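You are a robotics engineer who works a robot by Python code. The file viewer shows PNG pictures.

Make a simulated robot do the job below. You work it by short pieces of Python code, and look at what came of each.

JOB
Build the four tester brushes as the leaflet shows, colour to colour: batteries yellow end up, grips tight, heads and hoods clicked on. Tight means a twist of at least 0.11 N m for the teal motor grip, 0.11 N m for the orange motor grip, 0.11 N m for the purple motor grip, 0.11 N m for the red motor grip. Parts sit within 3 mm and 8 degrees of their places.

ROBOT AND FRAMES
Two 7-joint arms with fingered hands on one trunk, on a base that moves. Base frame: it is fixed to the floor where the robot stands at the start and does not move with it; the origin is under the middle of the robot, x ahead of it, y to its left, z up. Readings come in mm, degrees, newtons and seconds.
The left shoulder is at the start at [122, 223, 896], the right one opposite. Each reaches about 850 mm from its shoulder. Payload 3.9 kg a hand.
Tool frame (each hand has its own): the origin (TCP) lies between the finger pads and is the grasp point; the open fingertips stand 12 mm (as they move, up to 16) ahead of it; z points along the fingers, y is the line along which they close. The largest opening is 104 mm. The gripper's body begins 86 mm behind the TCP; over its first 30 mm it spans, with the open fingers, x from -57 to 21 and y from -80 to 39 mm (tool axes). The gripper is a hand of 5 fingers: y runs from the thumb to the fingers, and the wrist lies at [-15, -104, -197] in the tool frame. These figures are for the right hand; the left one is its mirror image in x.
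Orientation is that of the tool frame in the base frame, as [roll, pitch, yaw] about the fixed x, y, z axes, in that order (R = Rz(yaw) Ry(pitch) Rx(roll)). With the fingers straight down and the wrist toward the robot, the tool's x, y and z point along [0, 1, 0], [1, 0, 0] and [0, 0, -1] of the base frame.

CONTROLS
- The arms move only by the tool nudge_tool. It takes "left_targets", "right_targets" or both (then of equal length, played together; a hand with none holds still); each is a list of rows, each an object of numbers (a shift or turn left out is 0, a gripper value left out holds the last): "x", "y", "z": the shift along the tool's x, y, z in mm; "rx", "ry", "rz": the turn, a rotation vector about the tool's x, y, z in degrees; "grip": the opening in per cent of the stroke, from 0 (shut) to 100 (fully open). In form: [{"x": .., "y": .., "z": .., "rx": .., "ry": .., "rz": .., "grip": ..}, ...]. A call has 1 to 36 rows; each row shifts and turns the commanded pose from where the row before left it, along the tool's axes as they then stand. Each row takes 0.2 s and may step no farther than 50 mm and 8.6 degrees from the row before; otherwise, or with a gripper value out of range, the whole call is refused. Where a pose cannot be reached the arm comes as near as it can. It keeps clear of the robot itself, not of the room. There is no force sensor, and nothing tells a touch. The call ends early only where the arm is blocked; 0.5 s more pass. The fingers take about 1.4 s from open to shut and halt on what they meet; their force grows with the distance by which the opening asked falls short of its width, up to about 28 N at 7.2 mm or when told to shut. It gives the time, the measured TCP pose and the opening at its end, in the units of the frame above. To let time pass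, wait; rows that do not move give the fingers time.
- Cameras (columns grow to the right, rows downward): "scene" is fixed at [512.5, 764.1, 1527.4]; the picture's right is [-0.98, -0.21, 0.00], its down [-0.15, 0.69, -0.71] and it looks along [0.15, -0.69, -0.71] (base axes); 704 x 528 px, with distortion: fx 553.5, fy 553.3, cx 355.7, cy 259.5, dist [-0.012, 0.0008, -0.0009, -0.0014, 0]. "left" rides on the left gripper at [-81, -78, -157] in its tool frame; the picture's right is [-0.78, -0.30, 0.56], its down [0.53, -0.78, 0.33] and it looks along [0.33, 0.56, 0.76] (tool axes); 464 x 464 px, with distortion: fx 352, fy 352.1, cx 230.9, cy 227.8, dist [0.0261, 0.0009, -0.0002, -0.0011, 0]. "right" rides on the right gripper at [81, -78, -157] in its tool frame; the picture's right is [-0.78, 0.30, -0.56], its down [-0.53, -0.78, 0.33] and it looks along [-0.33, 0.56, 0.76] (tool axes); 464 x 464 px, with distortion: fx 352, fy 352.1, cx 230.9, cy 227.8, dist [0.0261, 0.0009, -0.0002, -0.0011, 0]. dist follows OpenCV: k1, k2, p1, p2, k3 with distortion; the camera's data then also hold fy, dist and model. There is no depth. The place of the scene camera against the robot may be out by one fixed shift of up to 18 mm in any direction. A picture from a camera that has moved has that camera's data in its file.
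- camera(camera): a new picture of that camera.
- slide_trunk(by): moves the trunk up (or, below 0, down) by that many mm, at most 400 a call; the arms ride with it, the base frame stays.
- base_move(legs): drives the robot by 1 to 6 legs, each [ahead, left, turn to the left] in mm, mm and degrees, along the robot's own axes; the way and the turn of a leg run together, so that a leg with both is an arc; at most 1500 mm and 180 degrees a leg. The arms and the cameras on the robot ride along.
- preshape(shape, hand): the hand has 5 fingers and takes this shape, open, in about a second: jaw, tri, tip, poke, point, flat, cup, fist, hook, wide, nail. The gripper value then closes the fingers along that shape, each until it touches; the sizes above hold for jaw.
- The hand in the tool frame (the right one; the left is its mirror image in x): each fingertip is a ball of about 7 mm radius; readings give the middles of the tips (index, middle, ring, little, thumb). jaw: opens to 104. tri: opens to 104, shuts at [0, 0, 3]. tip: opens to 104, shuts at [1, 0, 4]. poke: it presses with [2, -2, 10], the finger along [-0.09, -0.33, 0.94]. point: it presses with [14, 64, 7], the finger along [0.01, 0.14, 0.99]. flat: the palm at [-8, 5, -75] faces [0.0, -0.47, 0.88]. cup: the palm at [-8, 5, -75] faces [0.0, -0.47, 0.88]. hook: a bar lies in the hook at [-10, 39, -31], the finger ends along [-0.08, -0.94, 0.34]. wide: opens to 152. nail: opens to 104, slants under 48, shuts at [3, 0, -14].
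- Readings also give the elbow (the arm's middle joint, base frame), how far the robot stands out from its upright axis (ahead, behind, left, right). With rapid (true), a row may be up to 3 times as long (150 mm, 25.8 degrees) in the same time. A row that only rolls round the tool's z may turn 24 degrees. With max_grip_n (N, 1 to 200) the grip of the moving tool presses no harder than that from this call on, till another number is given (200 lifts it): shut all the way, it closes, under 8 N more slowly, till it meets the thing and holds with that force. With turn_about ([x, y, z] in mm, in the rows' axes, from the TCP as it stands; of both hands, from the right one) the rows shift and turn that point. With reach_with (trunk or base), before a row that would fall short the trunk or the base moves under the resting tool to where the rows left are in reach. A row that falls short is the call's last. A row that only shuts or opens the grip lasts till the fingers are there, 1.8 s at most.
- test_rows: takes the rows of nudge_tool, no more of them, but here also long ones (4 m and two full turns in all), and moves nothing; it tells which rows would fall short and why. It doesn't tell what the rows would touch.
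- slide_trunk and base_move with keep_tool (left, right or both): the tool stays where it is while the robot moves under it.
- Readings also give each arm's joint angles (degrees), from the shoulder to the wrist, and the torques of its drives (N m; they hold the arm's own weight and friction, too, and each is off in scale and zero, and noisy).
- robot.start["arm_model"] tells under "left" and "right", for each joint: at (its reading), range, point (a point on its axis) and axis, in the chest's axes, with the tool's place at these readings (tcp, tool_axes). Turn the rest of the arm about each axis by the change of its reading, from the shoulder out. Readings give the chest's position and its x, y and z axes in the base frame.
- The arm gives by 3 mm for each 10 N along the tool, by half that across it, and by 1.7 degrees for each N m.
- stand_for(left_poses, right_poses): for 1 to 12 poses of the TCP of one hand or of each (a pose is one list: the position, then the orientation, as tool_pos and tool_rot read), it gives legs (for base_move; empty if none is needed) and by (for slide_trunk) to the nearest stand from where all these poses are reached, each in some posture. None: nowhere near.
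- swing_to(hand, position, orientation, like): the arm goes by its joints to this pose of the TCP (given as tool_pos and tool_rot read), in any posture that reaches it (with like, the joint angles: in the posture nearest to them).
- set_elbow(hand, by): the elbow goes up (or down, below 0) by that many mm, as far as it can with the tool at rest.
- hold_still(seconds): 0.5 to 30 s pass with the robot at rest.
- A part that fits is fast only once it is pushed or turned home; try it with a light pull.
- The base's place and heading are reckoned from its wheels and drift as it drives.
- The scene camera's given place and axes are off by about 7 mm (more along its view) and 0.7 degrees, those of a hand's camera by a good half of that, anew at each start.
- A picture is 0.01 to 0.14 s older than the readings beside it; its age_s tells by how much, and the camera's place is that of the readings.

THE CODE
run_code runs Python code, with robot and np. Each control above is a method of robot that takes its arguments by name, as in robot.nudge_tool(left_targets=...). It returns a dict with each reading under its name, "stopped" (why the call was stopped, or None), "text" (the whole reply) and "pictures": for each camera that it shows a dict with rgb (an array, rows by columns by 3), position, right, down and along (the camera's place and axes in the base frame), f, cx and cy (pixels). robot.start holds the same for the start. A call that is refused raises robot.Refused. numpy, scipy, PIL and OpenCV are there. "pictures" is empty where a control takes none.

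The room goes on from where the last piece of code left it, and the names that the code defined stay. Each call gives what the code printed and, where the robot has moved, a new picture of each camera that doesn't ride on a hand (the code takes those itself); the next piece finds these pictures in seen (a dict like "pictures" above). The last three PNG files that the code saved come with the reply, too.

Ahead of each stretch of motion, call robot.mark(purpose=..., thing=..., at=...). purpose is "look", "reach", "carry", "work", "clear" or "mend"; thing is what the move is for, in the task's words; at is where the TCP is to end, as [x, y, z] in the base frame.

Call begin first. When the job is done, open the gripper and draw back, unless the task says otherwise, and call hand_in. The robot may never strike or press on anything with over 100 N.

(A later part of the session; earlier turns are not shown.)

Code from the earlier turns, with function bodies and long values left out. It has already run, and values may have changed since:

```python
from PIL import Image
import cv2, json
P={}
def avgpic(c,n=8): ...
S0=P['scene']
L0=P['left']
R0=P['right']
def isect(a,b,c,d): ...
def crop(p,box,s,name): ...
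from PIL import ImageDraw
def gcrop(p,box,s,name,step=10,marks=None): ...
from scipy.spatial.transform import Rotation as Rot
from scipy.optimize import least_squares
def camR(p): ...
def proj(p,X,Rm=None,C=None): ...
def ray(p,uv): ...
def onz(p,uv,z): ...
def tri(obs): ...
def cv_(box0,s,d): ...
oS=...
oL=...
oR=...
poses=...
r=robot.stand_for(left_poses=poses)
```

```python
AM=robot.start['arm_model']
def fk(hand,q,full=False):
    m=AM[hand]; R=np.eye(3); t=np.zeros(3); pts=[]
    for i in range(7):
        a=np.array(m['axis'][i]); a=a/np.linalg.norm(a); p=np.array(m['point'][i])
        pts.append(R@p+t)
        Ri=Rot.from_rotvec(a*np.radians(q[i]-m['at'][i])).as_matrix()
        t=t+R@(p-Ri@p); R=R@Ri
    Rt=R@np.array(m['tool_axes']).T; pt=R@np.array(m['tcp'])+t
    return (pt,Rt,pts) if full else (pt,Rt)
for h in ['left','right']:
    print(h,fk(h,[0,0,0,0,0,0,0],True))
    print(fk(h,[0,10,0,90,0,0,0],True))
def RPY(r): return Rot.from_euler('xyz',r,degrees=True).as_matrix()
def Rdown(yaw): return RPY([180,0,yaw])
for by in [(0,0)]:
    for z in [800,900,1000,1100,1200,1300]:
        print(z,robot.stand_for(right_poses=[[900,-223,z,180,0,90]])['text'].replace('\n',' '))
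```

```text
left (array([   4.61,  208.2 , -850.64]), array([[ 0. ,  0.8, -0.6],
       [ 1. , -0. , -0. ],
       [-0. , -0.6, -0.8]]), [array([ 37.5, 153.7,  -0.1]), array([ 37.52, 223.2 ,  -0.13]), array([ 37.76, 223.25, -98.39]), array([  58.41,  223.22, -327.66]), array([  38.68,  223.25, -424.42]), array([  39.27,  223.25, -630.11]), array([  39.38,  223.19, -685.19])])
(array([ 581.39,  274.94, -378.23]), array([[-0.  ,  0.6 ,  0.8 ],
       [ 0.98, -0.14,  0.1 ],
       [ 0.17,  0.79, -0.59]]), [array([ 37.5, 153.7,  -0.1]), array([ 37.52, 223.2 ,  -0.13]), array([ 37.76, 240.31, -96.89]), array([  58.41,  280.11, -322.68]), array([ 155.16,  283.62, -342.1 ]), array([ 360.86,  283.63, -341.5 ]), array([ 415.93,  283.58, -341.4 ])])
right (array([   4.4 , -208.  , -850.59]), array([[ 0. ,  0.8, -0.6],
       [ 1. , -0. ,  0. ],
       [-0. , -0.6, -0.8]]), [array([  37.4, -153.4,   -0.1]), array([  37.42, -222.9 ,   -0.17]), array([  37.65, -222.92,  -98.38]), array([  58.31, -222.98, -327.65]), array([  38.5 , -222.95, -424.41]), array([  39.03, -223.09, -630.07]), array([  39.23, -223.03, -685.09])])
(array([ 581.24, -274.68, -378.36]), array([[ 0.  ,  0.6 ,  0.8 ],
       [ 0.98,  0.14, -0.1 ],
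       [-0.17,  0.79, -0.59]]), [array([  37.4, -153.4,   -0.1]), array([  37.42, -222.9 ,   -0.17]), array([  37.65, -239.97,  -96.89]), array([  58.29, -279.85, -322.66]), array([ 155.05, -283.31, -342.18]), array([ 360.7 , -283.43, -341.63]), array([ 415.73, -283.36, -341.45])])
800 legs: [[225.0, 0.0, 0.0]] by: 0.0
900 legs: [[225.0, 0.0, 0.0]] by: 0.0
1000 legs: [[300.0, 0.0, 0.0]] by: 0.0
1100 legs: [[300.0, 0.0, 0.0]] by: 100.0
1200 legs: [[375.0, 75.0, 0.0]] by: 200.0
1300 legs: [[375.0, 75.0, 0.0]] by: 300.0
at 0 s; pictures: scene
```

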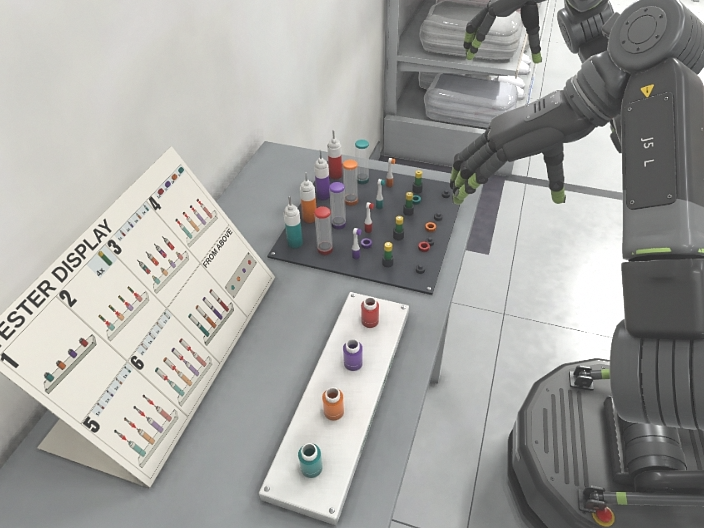

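```python
RNG={h:np.array(AM[h]['range']) for h in AM}
def ik(hand,pos,R,chest,q0,wreg=0.02,qref=None):
    Cp,Cr=chest
    pc=Cr.T@(np.array(pos,float)-Cp); Rc=Cr.T@R
    rg=RNG[hand]; mid=rg.mean(1); half=(rg[:,1]-rg[:,0])/2
    def f(q):
        p,Rt=fk(hand,q)
        e=Rot.from_matrix(Rt.T@Rc).as_rotvec()
        reg=((q-mid)/half)**3*3 if qref is None else (q-qref)*wreg
        return np.r_[p-pc,e*200,reg]
    s=least_squares(f,np.clip(q0,rg[:,0]+1,rg[:,1]-1),bounds=(rg[:,0],rg[:,1]),xtol=1e-4,ftol=1e-4)
    q=s.x; pts=fk(hand,q,True)[2]
    return q,np.linalg.norm(s.fun[:6]),np.min(np.minimum(q-rg[:,0],rg[:,1]-q)),Cr@pts[3]+Cp
tests=[([785,-255,850],90),([808,-15,850],100),([544,-108,770],90),([588,-231,800],80),([718,-246,950],90),([645,442,1090],130),([645,442,810],130),([645,442,890],160),([645,442,890],70),([618,169,1090],120),([618,169,890],160),([618,169,890],60)]
import time
t0=time.time()
for (cx,cy,cz,hd) in [(230,250,1210,0),(200,220,1210,20),(170,200,1210,30),(230,220,1110,20)]:
    ch=(np.array([cx,cy,cz],float),RPY([0,0,hd])); print(cx,cy,cz,hd)
    for pos,yw in tests:
        q,e,m,el=ik('right',pos,Rdown(yw),ch,np.array([40,40,-20,90,-70,40,-100.]))
        print('  ',pos,yw,q.round(0),round(e,1),round(m),el.round(0))
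print(time.time()-t0)
```

```text
230 250 1210 0
   [785, -255, 850] 90 [  74.   68.  -99.   72.  -94.   29. -172.] 0.6 0 [ 403. -269. 1169.]
   [808, -15, 850] 100 [  75.   52.  -98.   90. -127.   41. -133.] 0.0 37 [ 479. -217. 1151.]
   [544, -108, 770] 90 [ -37.   58.    0.  124. -159.   45. -138.] 0.1 5 [ 180. -250. 1058.]
   [588, -231, 800] 80 [  31.   92.  -77.  110. -160.   25. -101.] 0.2 4 [ 275. -301. 1206.]
   [718, -246, 950] 90 [  63.   84.  -71.   95. -102.   46. -165.] 0.1 7 [ 316. -297. 1192.]
   [645, 442, 1090] 130 [ 109.   -3.  -95.   93. -104.   64. -116.] 0.0 20 [ 576.   62. 1315.]
   [645, 442, 810] 130 [  71.   -5. -106.   83. -144.   55. -111.] 0.0 18 [ 572.   74. 1098.]
   [645, 442, 890] 160 [  86.   -1. -108.   86. -111.   38. -151.] 0.1 21 [ 593.   52. 1181.]
   [645, 442, 890] 70 [  83.  -23. -107.   73. -125.   93.  -59.] 0.1 0 [ 559.  172. 1168.]
   [618, 169, 1090] 120 [ 107.   47.  -91.  133. -106.   71. -118.] 0.0 11 [ 497. -197. 1280.]
   [618, 169, 890] 160 [  93.   46. -119.  119. -108.   29. -170.] 0.1 2 [ 509. -195. 1213.]
   [618, 169, 890] 60 [  98.   15. -124.  124. -125.   89.  -34.] 0.0 20 [ 586.  -41. 1246.]
200 220 1210 20
   [785, -255, 850] 90 [  -2.   96.  -38.   83.  -92.   16. -160.] 0.2 12 [ 439. -278. 1230.]
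   [808, -15, 850] 100 [  55.   75.  -79.  100. -134.   43. -125.] 0.0 30 [ 500. -240. 1155.]
   [544, -108, 770] 90 [  98.  119. -147.  128. -164.   34. -112.] 29.0 0 [ 272. -300. 1173.]
   [588, -231, 800] 80 [  97.  124. -137.  115. -154.   29. -119.] 0.1 10 [ 246. -296. 1174.]
   [718, -246, 950] 90 [ -43.   59.   56.  104. -115.   66. -172.] 0.1 0 [ 317. -281. 1087.]
   [645, 442, 1090] 130 [ 109.   15.  -98.  100. -107.   69. -109.] 0.0 38 [ 620.   65. 1313.]
   [645, 442, 810] 130 [  74.   12. -107.   90. -145.   58.  -99.] 0.0 19 [ 620.   84. 1116.]
   [645, 442, 890] 160 [  86.   18. -108.   94. -120.   40. -139.] 0.0 33 [ 637.   52. 1185.]
   [645, 442, 890] 70 [  90.   -7. -113.   79. -115.   91.  -49.] 0.0 16 [ 595.  189. 1203.]
   [618, 169, 1090] 120 [ 107.   65.  -88.  141. -107.   80. -112.] 0.1 3 [ 550. -197. 1255.]
   [618, 169, 890] 160 [  76.   70. -101.  128. -120.   38. -163.] 0.1 9 [ 532. -217. 1176.]
   [618, 169, 890] 60 [  98.   32. -126.  130. -124.   94.  -26.] 0.1 14 [ 634.  -28. 1238.]
170 200 1210 30
   [785, -255, 850] 90 [  36.  102.  -83.   83.  -86.   10. -161.] 0.3 11 [ 454. -268. 1249.]
   [808, -15, 850] 100 [  37.   84.  -63.  101. -135.   40. -121.] 0.0 29 [ 508. -236. 1176.]
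   [544, -108, 770] 90 [ 111.  147. -147.  128. -156.   40. -139.] 15.6 0 [ 197. -259. 1095.]
   [588, -231, 800] 80 [  94.  134. -135.  115. -155.   28. -118.] 0.1 9 [ 249. -294. 1178.]
   [718, -246, 950] 90 [ -54.   51.   68.  104. -115.   65. -172.] 0.2 0 [ 316. -280. 1091.]
   [645, 442, 1090] 130 [ 108.   25.  -99.  101. -109.   71. -109.] 0.0 43 [ 626.   65. 1303.]
   [645, 442, 810] 130 [  74.   22. -106.   90. -145.   58.  -98.] 0.0 19 [ 624.   86. 1120.]
   [645, 442, 890] 160 [  85.   29. -106.   95. -120.   41. -139.] 0.0 33 [ 640.   51. 1181.]
   [645, 442, 890] 70 [  92.    3. -116.   80. -113.   89.  -48.] 0.0 26 [ 596.  193. 1211.]
   [618, 169, 1090] 120 [ 103.   75.  -84.  141. -107.   84. -113.] 0.1 3 [ 556. -194. 1236.]
   [618, 169, 890] 160 [  64.   80.  -89.  129. -120.   38. -163.] 0.1 9 [ 533. -217. 1177.]
   [618, 169, 890] 60 [  95.   44. -124.  130. -126.   97.  -28.] 0.1 14 [ 636.  -37. 1223.]
230 220 1110 20
   [785, -255, 850] 90 [ -42.   66.   51.   96. -112.   61. -172.] 0.1 0 [ 380. -288. 1013.]
   [808, -15, 850] 100 [  60.   84.  -70.  114. -124.   56. -130.] 0.0 30 [ 499. -264. 1089.]
   [544, -108, 770] 90 [  88.  134. -132.  144. -161.   39. -120.] 5.8 0 [ 220. -282. 1105.]
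   [588, -231, 800] 80 [  68.  132. -109.  129. -142.   26. -119.] 0.1 15 [ 247. -283. 1180.]
   [718, -246, 950] 90 [ -42.   60.   73.  110. -110.   84. -172.] 0.1 0 [ 352. -284.  995.]
   [645, 442, 1090] 130 [ 120.   14.  -93.   97.  -94.   75. -113.] 0.0 37 [ 623.   65. 1273.]
   [645, 442, 810] 130 [  88.   12. -106.  103. -135.   66.  -95.] 0.0 29 [ 663.   86. 1092.]
   [645, 442, 890] 160 [  96.   20. -102.  103. -111.   50. -136.] 0.0 36 [ 667.   44. 1141.]
   [645, 442, 890] 70 [ 107.   -8. -112.   87.  -99.   92.  -47.] 0.0 15 [ 611.  190. 1197.]
   [618, 169, 1090] 120 [ 124.   61.  -84.  136.  -86.   88. -113.] 0.1 8 [ 571. -187. 1212.]
   [618, 169, 890] 160 [  80.   75.  -85.  139. -105.   53. -162.] 0.1 5 [ 546. -233. 1094.]
   [618, 169, 890] 60 [ 118.   30. -124.  139. -104.   93.  -24.] 0.1 5 [ 639.  -25. 1240.]
2.732457399368286
at 0 s; pictures: none, as the robot has not moved
```

```python
tests=[([785,-255,850],90),([808,-15,850],100),([544,-108,770],90),([588,-231,800],80),([718,-246,950],90),([645,442,1090],130),([645,442,810],130),([645,442,890],170),([645,442,890],80),([618,169,1090],120),([618,169,890],160),([618,169,890],60)]
res=[]
for cz in [1110,1190]:
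  for cx in [100,150,200]:
    for cy in [200,260,320]:
      for hd in [0,15,30]:
        ch=(np.array([cx,cy,cz],float),RPY([0,0,hd])); out=[]
        for pos,yw in tests:
            q,e,m,el=ik('right',pos,Rdown(yw),ch,np.array([50,40,-50,90,60,-40,60.]))
            out.append((e,m,q[3],abs(q[5])))
        out=np.array(out); res.append((cx,cy,cz,hd,out[:,0].max(),out[:,1].min(),out[:,2].min(),out[:,2].max(),out[:,3].min()))
res=np.array(res); print(res[np.argsort(-res[:,5])[:15]])
```

```text
[[ 100.    260.   1110.     15.      0.04   20.21   49.89  123.35   20.76]
 [ 100.    260.   1190.     15.      0.04   19.94   42.34  118.29   16.83]
 [ 100.    320.   1110.     15.      0.08   19.57   25.62  122.24   15.67]
 [ 150.    320.   1110.      0.      0.04   17.6    30.96  119.8    31.85]
 [ 200.    320.   1190.      0.      0.06   16.03   47.53  127.97   17.06]
 [ 150.    260.   1190.     15.      0.06   15.56   61.37  128.44   16.79]
 [ 100.    200.   1190.     30.      0.05   14.98   67.49  127.22   21.57]
 [ 100.    260.   1190.     30.      0.07   14.85   53.38  129.15   10.75]
 [ 150.    320.   1190.     15.      0.06   14.78   44.12  129.22    5.85]
 [ 200.    320.   1110.      0.      0.06   14.21   54.38  129.79   22.48]
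 [ 150.    200.   1190.     15.      0.05   13.75   66.57  126.78   28.12]
 [ 100.    200.   1110.     15.      0.05   13.52   58.86  129.18   31.47]
 [ 100.    320.   1190.     30.      0.07   13.52   29.48  130.48   16.42]
 [ 150.    260.   1110.     15.      0.06   13.33   67.02  130.67   17.36]
 [ 100.    200.   1190.     15.      0.05   12.53   55.07  119.71   28.17]]
at 0 s; pictures: none, as the robot has not moved
```

```python
robot.mark(purpose="reach",thing="batteries",at=[445,-236,1081])
r=robot.slide_trunk(by=220,keep_tool='both'); print(r['text']); LAST=r
```

```text
clock: 3.8
left_tool_pos: [434.7, 189.2, 1096.5]
left_tool_rot: [-179.9, 0.0, 90.1]
left_opening: 103.8
left_shape: jaw
left_fingertips: [[-6.0, 58.0, 2.9], [11.0, 58.4, 4.1], [27.8, 59.6, 0.2], [42.1, 56.9, -18.7], [0.4, -59.1, 1.8]]
left_joint angles: [121.7, 54.5, -93.4, 123.2, 80.3, -84.2, 69.4]
left_joint torques: [11.99, -3.4, 6.56, -3.66, -0.7, 0.04, -0.03]
left_elbow: [207.4, 478.6, 1247.8]
right_tool_pos: [445.4, -237.0, 1078.8]
right_tool_rot: [-180.0, 0.0, 89.9]
right_opening: 103.8
right_shape: jaw
right_fingertips: [[6.1, 57.7, 3.4], [-10.8, 59.5, 4.3], [-28.7, 58.6, -0.9], [-43.7, 56.9, -19.4], [0.1, -59.5, 2.0]]
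right_joint angles: [117.2, 62.1, -92.3, 122.3, -102.6, 81.7, -118.7]
right_joint torques: [11.19, -3.38, 6.98, -2.04, -0.61, -0.26, -0.18]
right_elbow: [184.2, -505.9, 1221.6]
trunk travel left (down, up): [-270.0, 121.0]
robot x, y, heading: [-1.2, -0.5, 0.0]
stands out: [521.0, 385.0, 542.0, 569.0]
chest position: [-12.5, 0.7, 1152.7]
chest axes: [[0.9983, 0.0, -0.0575], [0.0, 1.0, 0.0002], [0.0575, -0.0002, 0.9983]]
at 4 s; pictures: scene
```

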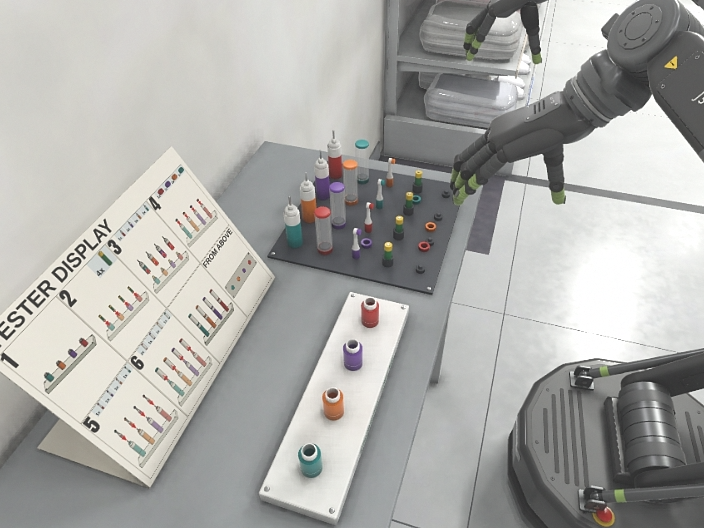

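```python
def chest_of(r): return (np.array(r['chest position'],float),np.array(r['chest axes'],float).T)
def eul(R): return list(Rot.from_matrix(R).as_euler('xyz',degrees=True))
BX,BY,BH=132,243,15
def lookpose_left(C,az,pitch=0):
    # optical axis at azimuth az, image diagonal = down
    rt=np.array([-0.78,-0.30,0.56]);dn=np.array([0.53,-0.78,0.33]);al=np.array([0.33,0.56,0.76])
    d=(rt+dn);al=al/np.linalg.norm(al); d=d-al*(d@al); d/=np.linalg.norm(d)
    T=np.array([al,d,np.cross(al,d)]).T
    a=RPY([0,pitch,az])@np.array([1,0,0]); D=RPY([0,pitch,az])@np.array([0,0,-1.])
    W=np.array([a,D,np.cross(a,D)]).T
    R=W@T.T
    return np.array(C)-R@np.array([-81,-78,-157]),R
pL,RL=lookpose_left([245,545,885],-14,-2)
print(pL,eul(RL), 'tips',pL+RL@np.array([0,74,11]),pL+RL@np.array([0,-68,11]),'wrist',pL+RL@np.array([15,-104,-197]))
Rb=RPY([0,0,BH])
pLb=Rb.T@(pL-np.array([BX,BY,0])); RLb=Rb.T@RL
ch=chest_of(LAST)
for q0 in ([0,30,0,100,80,-40,60],[-20,30,-20,90,80,-20,0],[0,20,0,90,0,0,0],[30,50,-50,110,80,-60,70]):
    q,e,m,el=ik('left',pLb,RLb,ch,np.array(q0,float)); print(q,e,m,el)
def fakecam(pos,R,hand):
    sg=1 if hand=='right' else -1
    Rc0=RPY(robot.start[hand+'_tool_rot']).T@camR(P[hand])
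    p=dict(P[hand]); M=R@Rc0; p['right'],p['down'],p['along']=M.T; p['position']=pos+R@np.array([81*sg,-78,-157]); return p
fc=fakecam(pL,RL,'left')
for X in ([645,442,780],[645,442,1000],[645,442,1090],[618,169,780],[618,169,1000],[618,169,1090]): print(X,proj(fc,X))
```

```text
[435.84 522.9  865.39] [np.float64(127.99412836800991), np.float64(-10.646071323213791), np.float64(56.76743774578753)] tips [475.98 485.22 916.05] [414.19 550.42 806.07] wrist [256.53 649.33 906.8 ]
[  8.55  78.27 -52.36 121.38  51.93  29.32 -11.56] 0.018810236955041627 22.616109326577515 [  44.89  541.43 1069.9 ]
[-18.62  17.99  16.69 121.4  101.93 -53.74 -83.53] 0.016737483625138203 22.604191021274175 [-72.09 330.67 855.68]
[  8.78  78.3  -52.63 121.38  52.03  29.37 -11.64] 0.019023270380318615 22.616135274829475 [  45.12  541.47 1070.12]
[  8.39  78.24 -52.19 121.38  51.86  29.29 -11.51] 0.01847100657933257 22.616091253656407 [  44.73  541.41 1069.75]
[645, 442, 780] [[306.18 296.02]]
[645, 442, 1000] [[172.53 163.93]]
[645, 442, 1090] [[118.57 110.62]]
[618, 169, 780] [[452.52 137.95]]
[618, 169, 1000] [[326.88  18.37]]
[618, 169, 1090] [[276.69 -30.43]]
at 4 s; pictures: none, as the robot has not moved
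```

```python
pL,RL=lookpose_left([240,545,890],-20,-2)
pLb=Rb.T@(pL-np.array([BX,BY,0])); RLb=Rb.T@RL
qL,e,m,el=ik('left',pLb,RLb,ch,np.array([0,50,-20,120,70,0,-40.]),qref=np.array([0,55,-25,120,70,0,-40.])); print(pL,pLb,qL,e,m,el)
robot.mark(purpose="clear",thing="left hand out of the way of the display",at=[float(v) for v in pLb])
r=robot.swing_to(hand='left',position=[float(v) for v in pLb],orientation=[float(v) for v in eul(RLb)],like=[float(v) for v in qL]); print(r['text'])
r=robot.preshape(shape='fist',hand='left'); LAST=r
```

```text
[427.49 503.07 870.39] [352.73 174.73 870.39] [  6.15  77.23 -48.   121.76  37.7   27.69   1.47] 0.029819768333860363 22.236922486632395 [  42.92  540.11 1064.42]
clock: 8.9
left_tool_pos: [353.0, 174.2, 871.8]
left_tool_rot: [128.1, -10.5, 35.8]
left_opening: 103.8
left_shape: jaw
left_fingertips: [[-6.0, 58.0, 2.9], [11.0, 58.4, 4.1], [27.8, 59.6, 0.2], [42.1, 56.9, -18.7], [0.4, -59.1, 1.8]]
left_joint angles: [6.8, 77.4, -49.0, 121.8, 38.4, 27.8, 0.8]
left_joint torques: [4.75, 9.68, 4.94, 2.93, -0.02, 1.09, 0.03]
left_elbow: [43.8, 541.9, 1067.4]
right_tool_pos: [443.7, -235.0, 1080.0]
right_tool_rot: [-180.0, 0.0, 89.9]
right_opening: 103.8
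right_shape: jaw
right_fingertips: [[6.1, 57.7, 3.4], [-10.8, 59.5, 4.3], [-28.7, 58.6, -0.9], [-43.7, 56.9, -19.4], [0.1, -59.5, 2.0]]
right_joint angles: [116.2, 62.1, -91.6, 122.4, -103.0, 81.9, -118.7]
right_joint torques: [10.74, -3.54, 6.75, -2.04, -0.71, -0.35, -0.14]
right_elbow: [184.2, -505.9, 1221.6]
trunk travel left (down, up): [-270.0, 121.0]
robot x, y, heading: [-1.2, -0.5, 0.0]
stands out: [520.0, 384.0, 613.0, 569.0]
chest position: [-15.2, 0.8, 1155.6]
chest axes: [[0.9985, 0.0, -0.0546], [0.0, 1.0, -0.0002], [0.0546, 0.0002, 0.9985]]
at 10 s; pictures: scene
```

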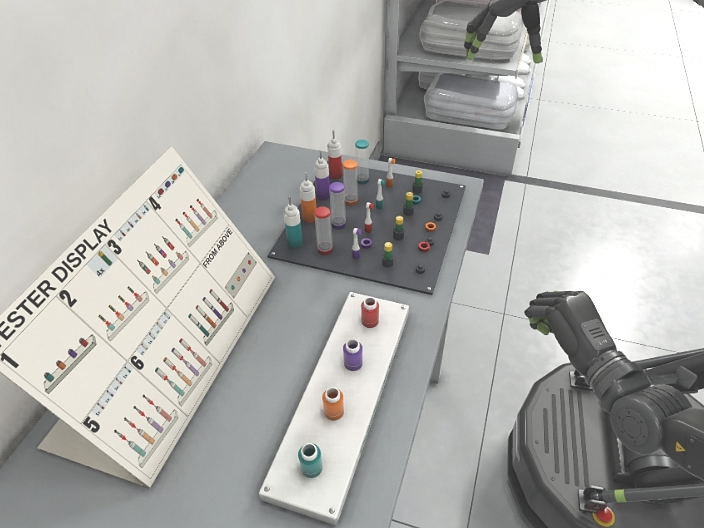

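```python
S1=avgpic('scene',8)
robot.mark(purpose="reach",thing="batteries",at=[622,131,1080])
r=robot.base_move(legs=[[164,224,15]]); print(r['text']); LAST=r
VIEWS={}
def toolpose(r,h='right'): return np.array(r[h+'_tool_pos'],float),RPY(r[h+'_tool_rot'])
def snap(name,cams=('right',),n=4):
    for c in cams:
        VIEWS[name+'_'+c]=avgpic(c,n); VIEWS[name+'_'+c]['state']={k:v for k,v in LAST.items() if k not in('pictures','text')}
snap('st',('left','right'))
Image.fromarray(VIEWS['st_left']['rgb']).resize((928,928),Image.BICUBIC).save('a.png')
Image.fromarray(VIEWS['st_right']['rgb']).resize((928,928),Image.BICUBIC).save('b.png')
```

```text
clock: 13.1
left_tool_pos: [433.3, 501.2, 870.4]
left_tool_rot: [128.2, -10.6, 50.6]
left_opening: 0.3
left_shape: fist
left_fingertips: [[-5.8, -5.2, -58.3], [9.6, -7.0, -56.5], [25.2, -9.7, -63.1], [37.4, -9.5, -66.9], [-19.8, 18.1, -18.9]]
left_joint angles: [6.7, 77.4, -49.0, 121.7, 38.3, 27.9, 0.8]
left_joint torques: [5.72, 8.67, 4.98, 2.67, -0.01, 0.93, 0.0]
left_elbow: [40.2, 777.1, 1069.3]
right_tool_pos: [627.2, 129.4, 1080.7]
right_tool_rot: [-179.9, 0.0, 104.7]
right_opening: 103.8
right_shape: jaw
right_fingertips: [[6.1, 57.7, 3.4], [-10.8, 59.5, 4.3], [-28.7, 58.6, -0.9], [-43.7, 56.9, -19.4], [0.1, -59.5, 2.0]]
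right_joint angles: [116.2, 62.1, -91.6, 122.4, -102.9, 81.9, -118.7]
right_joint torques: [10.76, -3.16, 6.77, -1.92, -0.68, -0.38, -0.15]
right_elbow: [441.7, -194.8, 1218.4]
trunk travel left (down, up): [-270.0, 122.0]
robot x, y, heading: [136.5, 239.1, 14.7]
stands out: [520.0, 384.0, 613.0, 568.0]
chest position: [123.9, 238.7, 1154.5]
chest axes: [[0.9652, 0.2558, -0.0545], [-0.2562, 0.9666, -0.0002], [0.0527, 0.0141, 0.9985]]
at 13 s; pictures: scene, a.png, b.png
```

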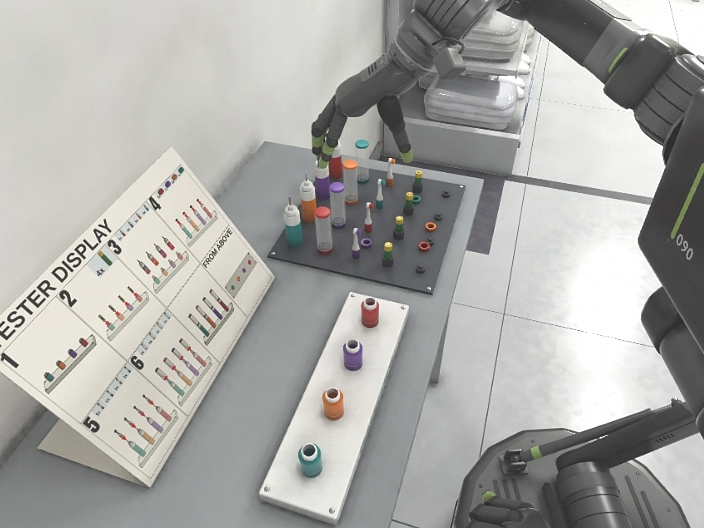

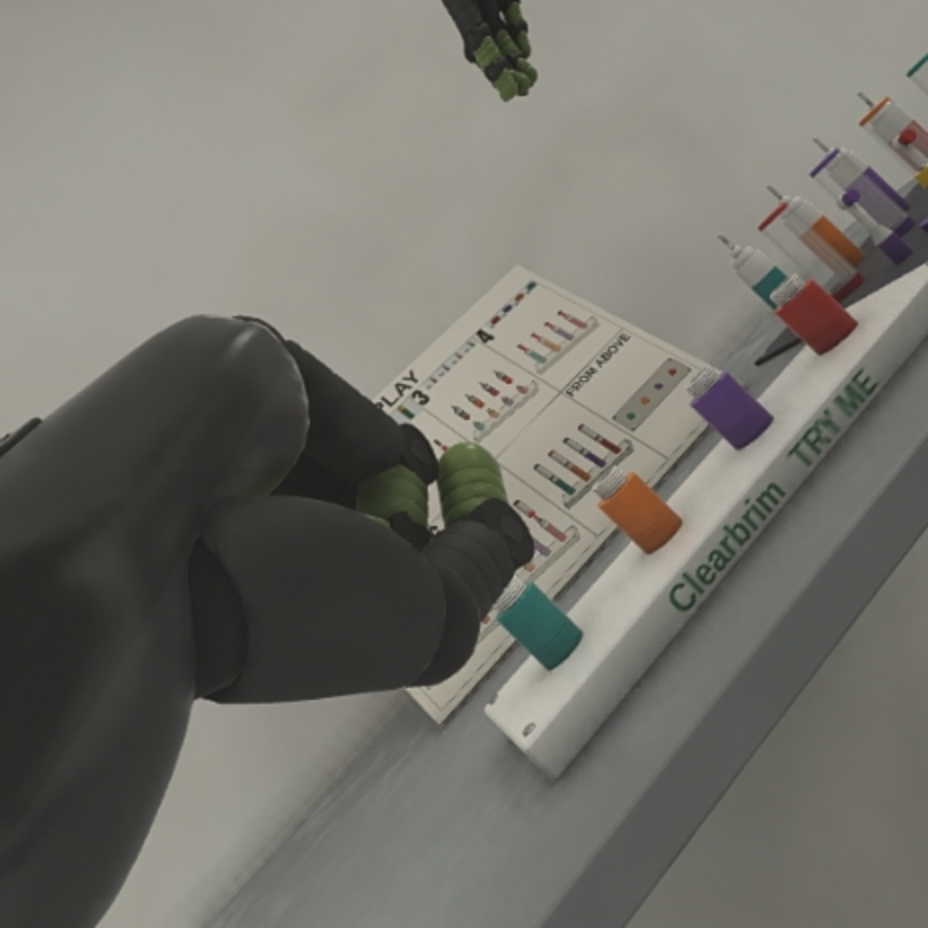

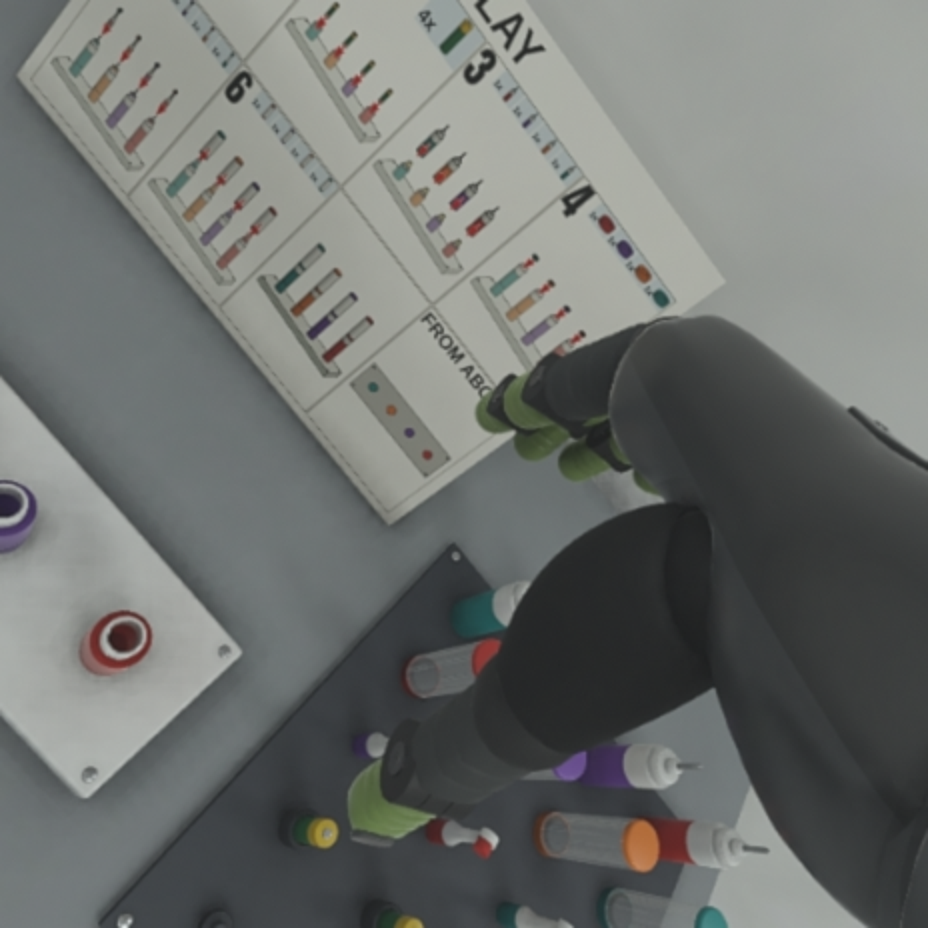

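```python
robot.mark(purpose="reach",thing="battery",at=[615,4,920])
r=robot.preshape(shape='tri',hand='right'); LAST=r; print(r['right_fingertips'],r['right_opening'])
snap('tri',('left','right','scene'))
gcrop(VIEWS['tri_scene'],(290,0,500,190),5,'a.png')
gcrop(VIEWS['tri_right'],(0,0,464,464),2,'b.png',step=20)
ch=chest_of(LAST)
for yw in [45,60,90,110,135]:
    for q0 in ([50,40,-50,90,60,-40,60.],[90,60,-90,110,-110,50,-120.]):
        print(yw,ik('right',[615,4,920],Rdown(yw),ch,np.array(q0,float)))
```

```text
[[8.2, 57.9, 3.0], [-8.7, 59.2, 4.0], [-25.9, -7.0, -52.5], [-37.2, -9.1, -56.4], [0.1, -59.5, 2.0]] 102.2
45 (array([  96.66,   67.62, -101.62,  127.15,   53.9 , -100.96,  118.41]), np.float64(0.05854773925674153), np.float64(14.035003299163535), array([ 430.92, -216.15, 1157.71]))
45 (array([ 102.44,   67.  , -108.32,  127.12, -124.82,   98.95,  -60.12]), np.float64(0.05562358625197372), np.float64(16.05466800303438), array([ 432.27, -214.4 , 1170.29]))
60 (array([ 85.34,  73.58, -89.11, 130.3 ,  47.98, -94.16, 101.5 ]), np.float64(0.05491775133695873), np.float64(13.695426720112607), array([ 403.41, -237.01, 1138.  ]))
60 (array([  91.77,   73.46,  -96.29,  130.28, -131.19,   92.71,  -77.19]), np.float64(0.06246469232861788), np.float64(13.723653074262955), array([ 404.69, -236.47, 1148.  ]))
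90 (array([ 56.97,  83.42, -59.76, 131.  ,  49.65, -71.87,  67.48]), np.float64(0.04145051785522878), np.float64(13.000882227835177), array([ 348.56, -266.94, 1128.53]))
90 (array([  65.67,   83.86,  -68.98,  130.98, -130.17,   71.02, -111.75]), np.float64(0.05469498597338408), np.float64(13.022003432441409), array([ 349.36, -266.99, 1134.33]))
110 (array([ 35.15,  87.84, -38.5 , 127.23,  61.2 , -56.26,  41.45]), np.float64(0.02897543867795601), np.float64(16.769699773580726), array([ 326.49, -276.33, 1139.87]))
110 (array([  52.13,   88.34,  -55.91,  127.22, -118.73,   55.56, -138.08]), np.float64(0.026283438388865887), np.float64(16.782586224413507), array([ 327.08, -276.26, 1144.  ]))
135 (array([ 25.85,  88.68, -28.91, 119.01,  86.36, -48.31,  -0.57]), np.float64(0.011419166208948058), np.float64(24.994285935956043), array([ 323.08, -277.64, 1143.45]))
135 (array([ 141.82,   87.47, -147.  ,  121.39,  -99.01,   45.92, -172.  ]), np.float64(12.28255704463782), np.float64(2.842170943040401e-14), array([ 329.24, -275.49, 1160.67]))
at 14 s; pictures: scene, a.png, b.png
```

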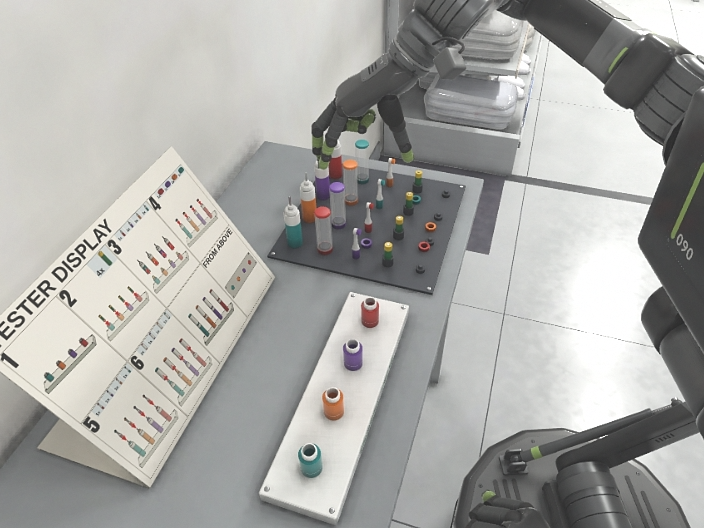

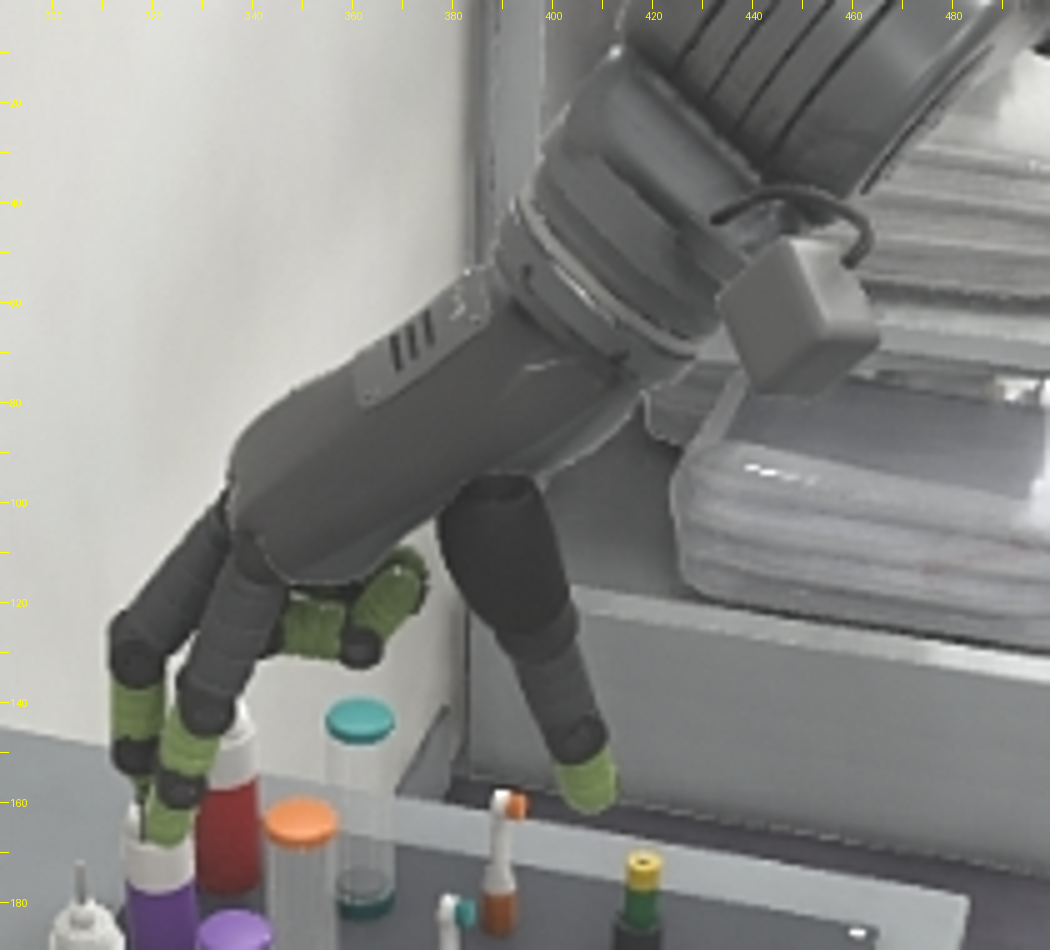

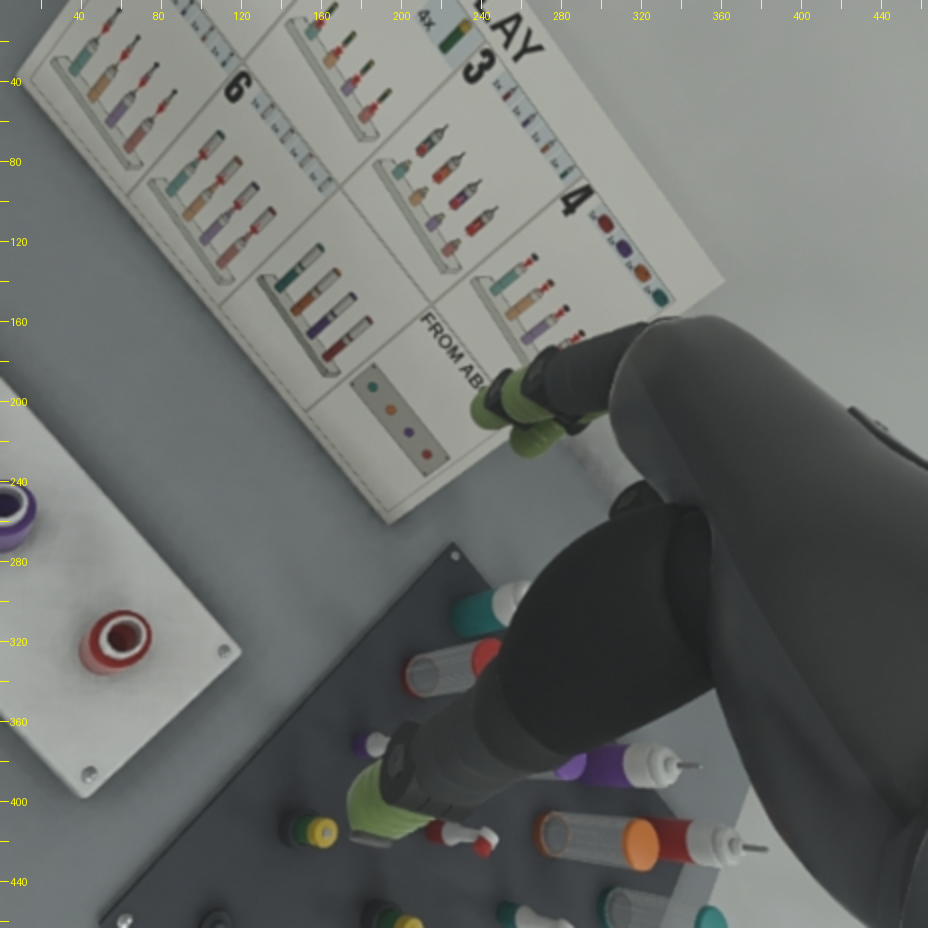

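```python
ch=chest_of(LAST)
tgt=np.array([612,6,930.]); YAW=125
q1,e,m,el=ik('right',tgt,Rdown(YAW),ch,np.array([50,70,-50,120,70,-50,20.]),qref=np.array([60,80,-62,120,75,-50,15.])); print(q1,e,m,el)
qa=np.array(LAST['right_joint angles'])
for s in np.linspace(0,1,9):
    p,R,pts=fk('right',qa+(q1-qa)*s,True); print((ch[1]@p+ch[0]).round(0),(ch[1]@R)[:,2], (ch[1]@pts[5]+ch[0]).round(0))
```

```text
[ 59.93  90.03 -62.07 123.6   76.62 -49.97  17.7 ] 0.001552206825338023 20.40107686590858 [ 320.24 -278.72 1150.86]
[ 625.  128. 1081.] [ 0. -0. -1.] [ 528.   87. 1278.]
[ 558.  201. 1077.] [-0.39  0.5  -0.78] [ 538.   69. 1256.]
[ 526.  248. 1132.] [-0.5   0.84 -0.2 ] [ 545.   50. 1233.]
[ 553.  253. 1200.] [-0.19  0.91  0.38] [ 549.   30. 1211.]
[ 626.  217. 1229.] [0.38 0.7  0.6 ] [ 551.   10. 1190.]
[ 700.  155. 1193.] [0.87 0.36 0.33] [ 550.  -10. 1171.]
[ 731.   87. 1105.] [ 0.97  0.06 -0.25] [ 547.  -30. 1154.]
[ 698.   35. 1003.] [ 0.61 -0.07 -0.79] [ 541.  -49. 1139.]
[612.   6. 930.] [ 0. -0. -1.] [ 535.  -66. 1127.]
at 14 s; pictures: none, as the robot has not moved
```

```python
def fl(v): return [float(x) for x in v]
robot.mark(purpose="reach",thing="battery",at=fl(tgt))
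try:
    r=robot.swing_to(hand='right',position=fl(tgt),orientation=[180,0,YAW],like=fl(q1)); LAST=r; print(r['text'])
    snap('h1',('right','scene'))
    gcrop(VIEWS['h1_right'],(0,0,464,464),2.5,'b.png',step=20)
except robot.Refused as ex: print(ex)
```

```text
clock: 19.2
left_tool_pos: [432.2, 501.2, 871.5]
left_tool_rot: [128.2, -10.6, 50.7]
left_opening: 0.3
left_shape: fist
left_fingertips: [[-5.8, -5.2, -58.3], [9.6, -7.0, -56.5], [25.2, -9.7, -63.1], [37.4, -9.5, -66.9], [-19.8, 18.1, -18.9]]
left_joint angles: [6.9, 76.9, -49.4, 121.1, 37.8, 28.0, 1.1]
left_joint torques: [5.26, 9.27, 5.17, 2.91, 0.06, 0.99, -0.01]
left_elbow: [40.0, 776.8, 1068.0]
right_tool_pos: [612.2, 5.8, 929.4]
right_tool_rot: [180.0, 0.0, 125.1]
right_opening: 102.2
right_shape: tri
right_fingertips: [[8.2, 57.9, 3.0], [-8.7, 59.2, 4.0], [-25.4, -7.0, -55.3], [-35.3, -8.1, -61.1], [0.0, -59.7, 2.2]]
right_joint angles: [67.1, 90.2, -69.9, 123.7, 76.2, -49.4, 17.7]
right_joint torques: [6.87, 4.69, 7.33, 0.3, -0.25, 0.67, -0.09]
right_elbow: [321.7, -276.9, 1156.9]
trunk travel left (down, up): [-270.0, 122.0]
robot x, y, heading: [136.5, 239.1, 14.7]
stands out: [476.0, 383.0, 612.0, 617.0]
chest position: [121.9, 238.3, 1157.2]
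chest axes: [[0.9653, 0.2558, -0.0517], [-0.2561, 0.9666, 0.0002], [0.0501, 0.013, 0.9987]]
at 19 s; pictures: scene, b.png
```

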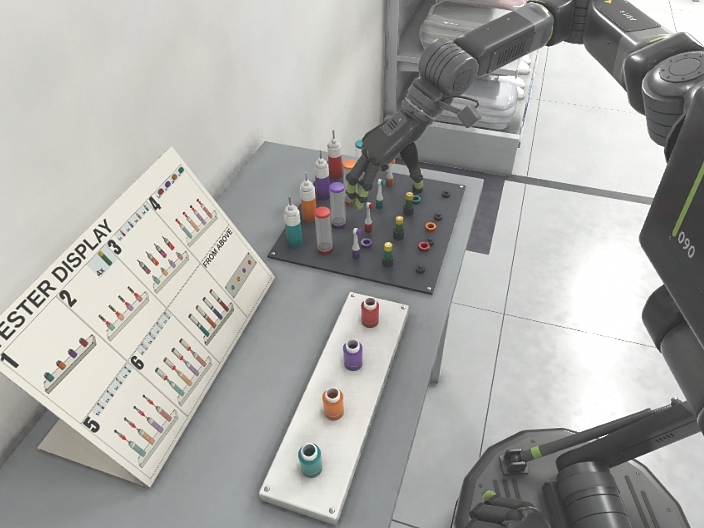

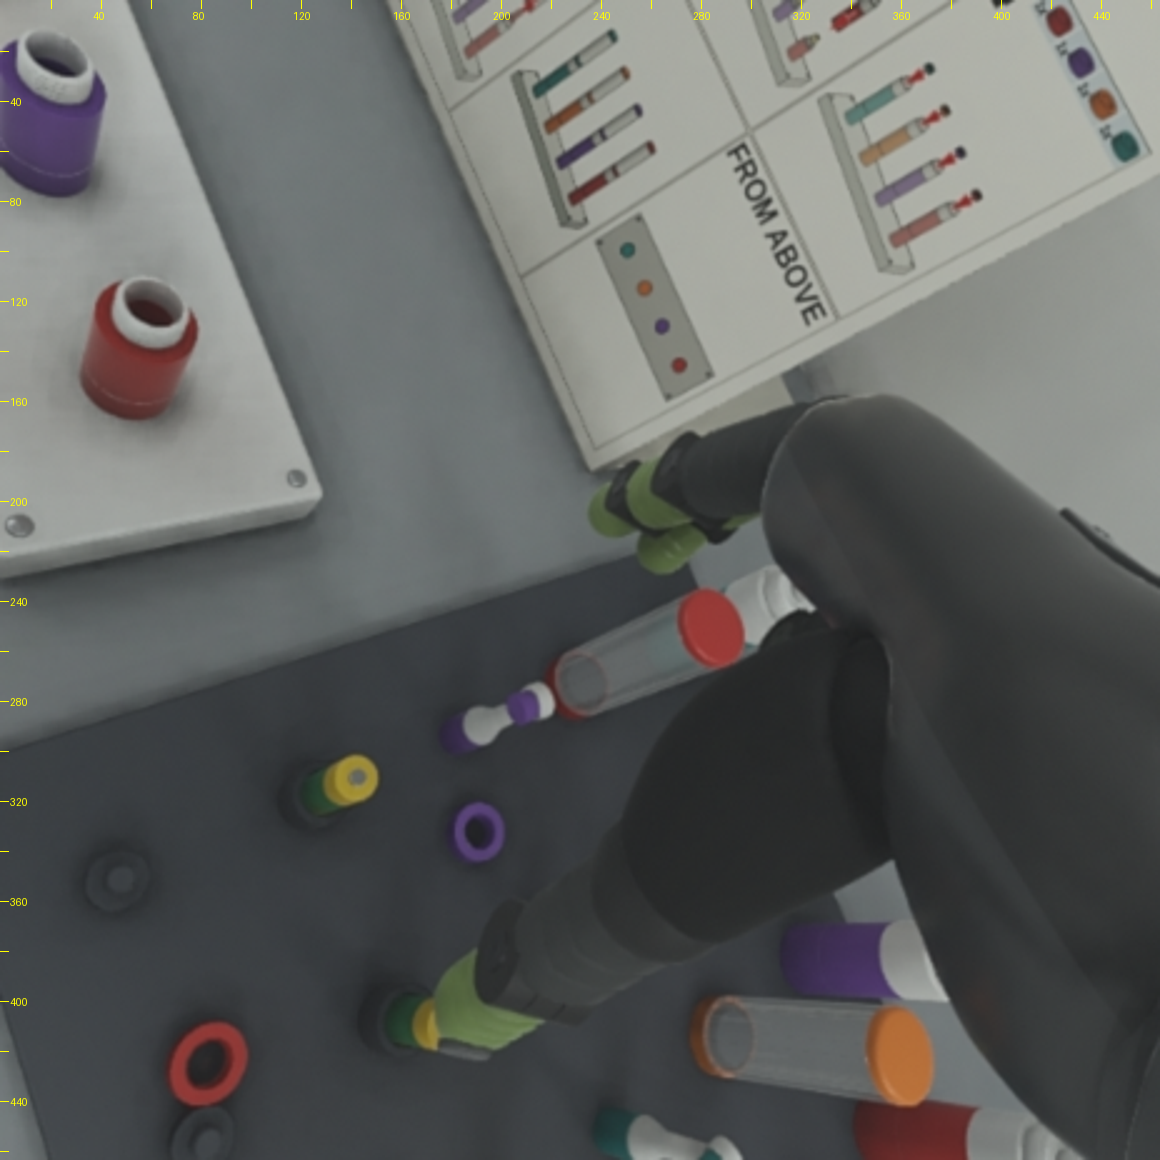

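```python
from scipy.ndimage import map_coordinates
# nominal hand-eye
HE={}
for h,sg in (('right',1),('left',-1)):
    Rt=RPY(robot.start[h+'_tool_rot']); HE[h]=(Rt.T@camR(P[h]),np.array([81.*sg,-78,-157]))
    print(h,Rt.T@(P[h]['position']-np.array(robot.start[h+'_tool_pos'])))
for nm,p,c in (('s0_right',R0,'right'),('s0_left',L0,'left')):
    VIEWS[nm]=p; p['state']={k:v for k,v in robot.start.items() if k not in('pictures','text','arm_model')}
VIEWS['s1_scene']=S1
def rv(v): return Rot.from_rotvec(np.radians(v)).as_matrix()
CAL=dict(scene=np.zeros(6),right=np.zeros(6),left=np.zeros(6),odo=np.zeros(3))
def campose(name,cal=None,dv=None):
    cal=CAL if cal is None else cal
    p=VIEWS[name]; c=name.split('_')[-1]; R=camR(p) if '_R' not in p else p['_R']; p['_R']=R; C=np.array(p['position'],float)
    d=cal[c]
    if c=='scene': return rv(d[3:])@R, C+d[:3]
    Rt=R@HE[c][0].T
    tp=C-Rt@HE[c][1]
    if dv is None: dv=p.get('dv')
    if dv is not None: tp=tp+dv[:3]; Rt=rv(dv[3:])@Rt
    R=Rt@rv(d[3:])@HE[c][0]; C=tp+Rt@(HE[c][1]+d[:3])
    if name.startswith('s0'):
        o=cal['odo']; Ro=rv([0,0,o[2]]); R=Ro@R; C=Ro@C+np.array([o[0],o[1],0])
    return R,C
def pj(name,X,cp=None):
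    R,C=campose(name) if cp is None else cp
    return proj(VIEWS[name],X,R,C)
def cal_view(name):
    R,C=campose(name); p=dict(VIEWS[name]); p['right'],p['down'],p['along']=R.T; p['position']=C; return p
PICK={'s1_scene':dict(oS),'s0_left':dict(oL),'s0_right':dict(oR)}
PICK['tri_right']=cv_((0,0),2,dict(ss1=(224,651),ss2=(90,774),ts1=(455,555),ts2=(125,921),nR=(123,637),b1=(327,833),hO=(642,845),pP=(700,766),pR=(767,849),eR=(484,846)))
PICK['h1_right']=cv_((0,0),2.5,dict(ss1=(297,478),ss2=(20,525),nR=(152,302),nP=(56,54),b1=(357,777),hR=(712,628),hO=(902,1055),rP=(480,831),rR=(209,1063),eP=(521,708)))
PICK['st_left']=cv_((0,0),2,dict(ss4=(530,730),pT=(722,237),pO=(769,187),pP=(815,140),pR=(860,94),hR=(773,216),hP=(825,164),hO=(875,111),eP=(850,199),eR=(907,137)))
names=sorted({k for k in oS if sum(k in o for o in PICK.values())>1})
X0={k:tri([(VIEWS[v],o[k]) for v,o in PICK.items() if k in o])[0] for k in names}
def unpack(x):
    cal=dict(scene=x[0:6],right=x[6:12],left=x[12:18],odo=x[18:21]); return cal,x[21:].reshape(-1,3)
def f(x):
    cal,X=unpack(x); res=[]
    for v,o in PICK.items():
        ks=[k for k in o if k in names]
        res.append(((pj(v,X[[names.index(k) for k in ks]],campose(v,cal))-np.array([o[k] for k in ks]))/0.4).ravel())
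    res+= [cal['scene']/np.array([12,12,12,.5,.5,.5]),cal['right']/np.array([2.5]*3+[.3]*3),cal['left']/np.array([2.5]*3+[.3]*3),cal['odo']/np.array([5,5,1])]
    return np.concatenate(res)
s=least_squares(f,np.r_[np.zeros(21),np.array([X0[k] for k in names]).ravel()],loss='soft_l1')
cal,X=unpack(s.x); CAL={k:v.copy() for k,v in cal.items()}; print(CAL, np.sqrt(np.mean(s.fun**2)))
PT=dict(zip(names,X))
for k in names: print(k,PT[k])
print(onz(cal_view('s1_scene'),oS['nT'],PT['nO'][2]))
```

```text
right [  82.46  -77.64 -155.8 ]
left [ -81.97  -75.54 -156.  ]
{'scene': array([ -5.24,  -4.81, -12.63,  -0.18,  -0.67,  -0.68]), 'right': array([-1.76, -3.71, -5.84,  0.3 ,  0.69,  0.32]), 'left': array([1.43, 4.43, 2.36, 0.28, 0.26, 0.32]), 'odo': array([-0.07,  0.81,  0.24])} 0.5993963590029836
b1 [607.61  13.1  815.85]
b2 [598.3  -66.37 815.02]
b3 [ 589.02 -145.9   815.12]
b4 [ 580.38 -225.41  814.46]
eO [ 637.68 -232.02  830.82]
eP [664.69   6.68 831.22]
eR [655.82 -72.91 832.01]
eT [ 646.61 -152.59  831.15]
hO [ 715.8  -160.25  861.88]
hP [725.34 -81.07 861.63]
hR [733.5   -1.78 862.31]
hT [ 707.24 -239.96  861.81]
nO [632.18 351.86 834.14]
nP [622.62 262.92 834.01]
nR [611.87 173.43 834.56]
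pO [788.25 -88.42 881.54]
pP [ 779.83 -168.3   881.7 ]
pR [ 771.38 -248.33  880.75]
pT [797.56  -9.28 881.17]
rO [ 537.74 -102.16  774.03]
rP [657.37 -30.14 773.89]
rR [544.31 -41.2  773.72]
rT [ 578.49 -185.42  774.83]
ss1 [652.32 122.56 784.71]
ss2 [561.32 132.91 784.97]
ss4 [601.96 493.06 786.8 ]
ts1 [832.1   29.27 767.21]
ts2 [522.89  63.79 766.98]
[643.32 440.51 834.14]
at 19 s; pictures: none, as the robot has not moved
```

```python
for n,p in VIEWS.items():
    c=n.split('_')[-1]
    if c=='scene': continue
    tp,Rt=toolpose(p['state'],c)
    print(n,Rt.T@(p['position']-tp),Rot.from_matrix(Rt.T@camR(p)@HE[c][0].T).as_rotvec(degrees=True))
for i in range(3):
    r=robot.camera(camera='right'); print(r['pictures']['right']['position'], list(r.keys()))
print(r['text'])
```

```text
st_left [ -79.9   -77.51 -157.22] [-0.13  0.03 -0.15]
st_right [  80.59  -76.93 -156.37] [-0.08 -0.04 -0.1 ]
tri_left [ -80.04  -77.84 -156.96] [-0.23  0.09 -0.08]
tri_right [  80.46  -77.07 -156.37] [-0.1  -0.03 -0.17]
h1_right [  81.55  -78.12 -155.8 ] [-0.12  0.04 -0.01]
s0_right [  82.46  -77.64 -155.8 ] [0. 0. 0.]
s0_left [ -81.97  -75.54 -156.  ] [0. 0. 0.]
[ 501.4   27.6 1085.2] ['stopped', 'text', 'taken', 'pictures']
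[ 501.4   27.6 1085.2] ['stopped', 'text', 'taken', 'pictures']
[ 501.4   27.6 1085.2] ['stopped', 'text', 'taken', 'pictures']
taken
at 19 s; pictures: none, as the robot has not moved
```

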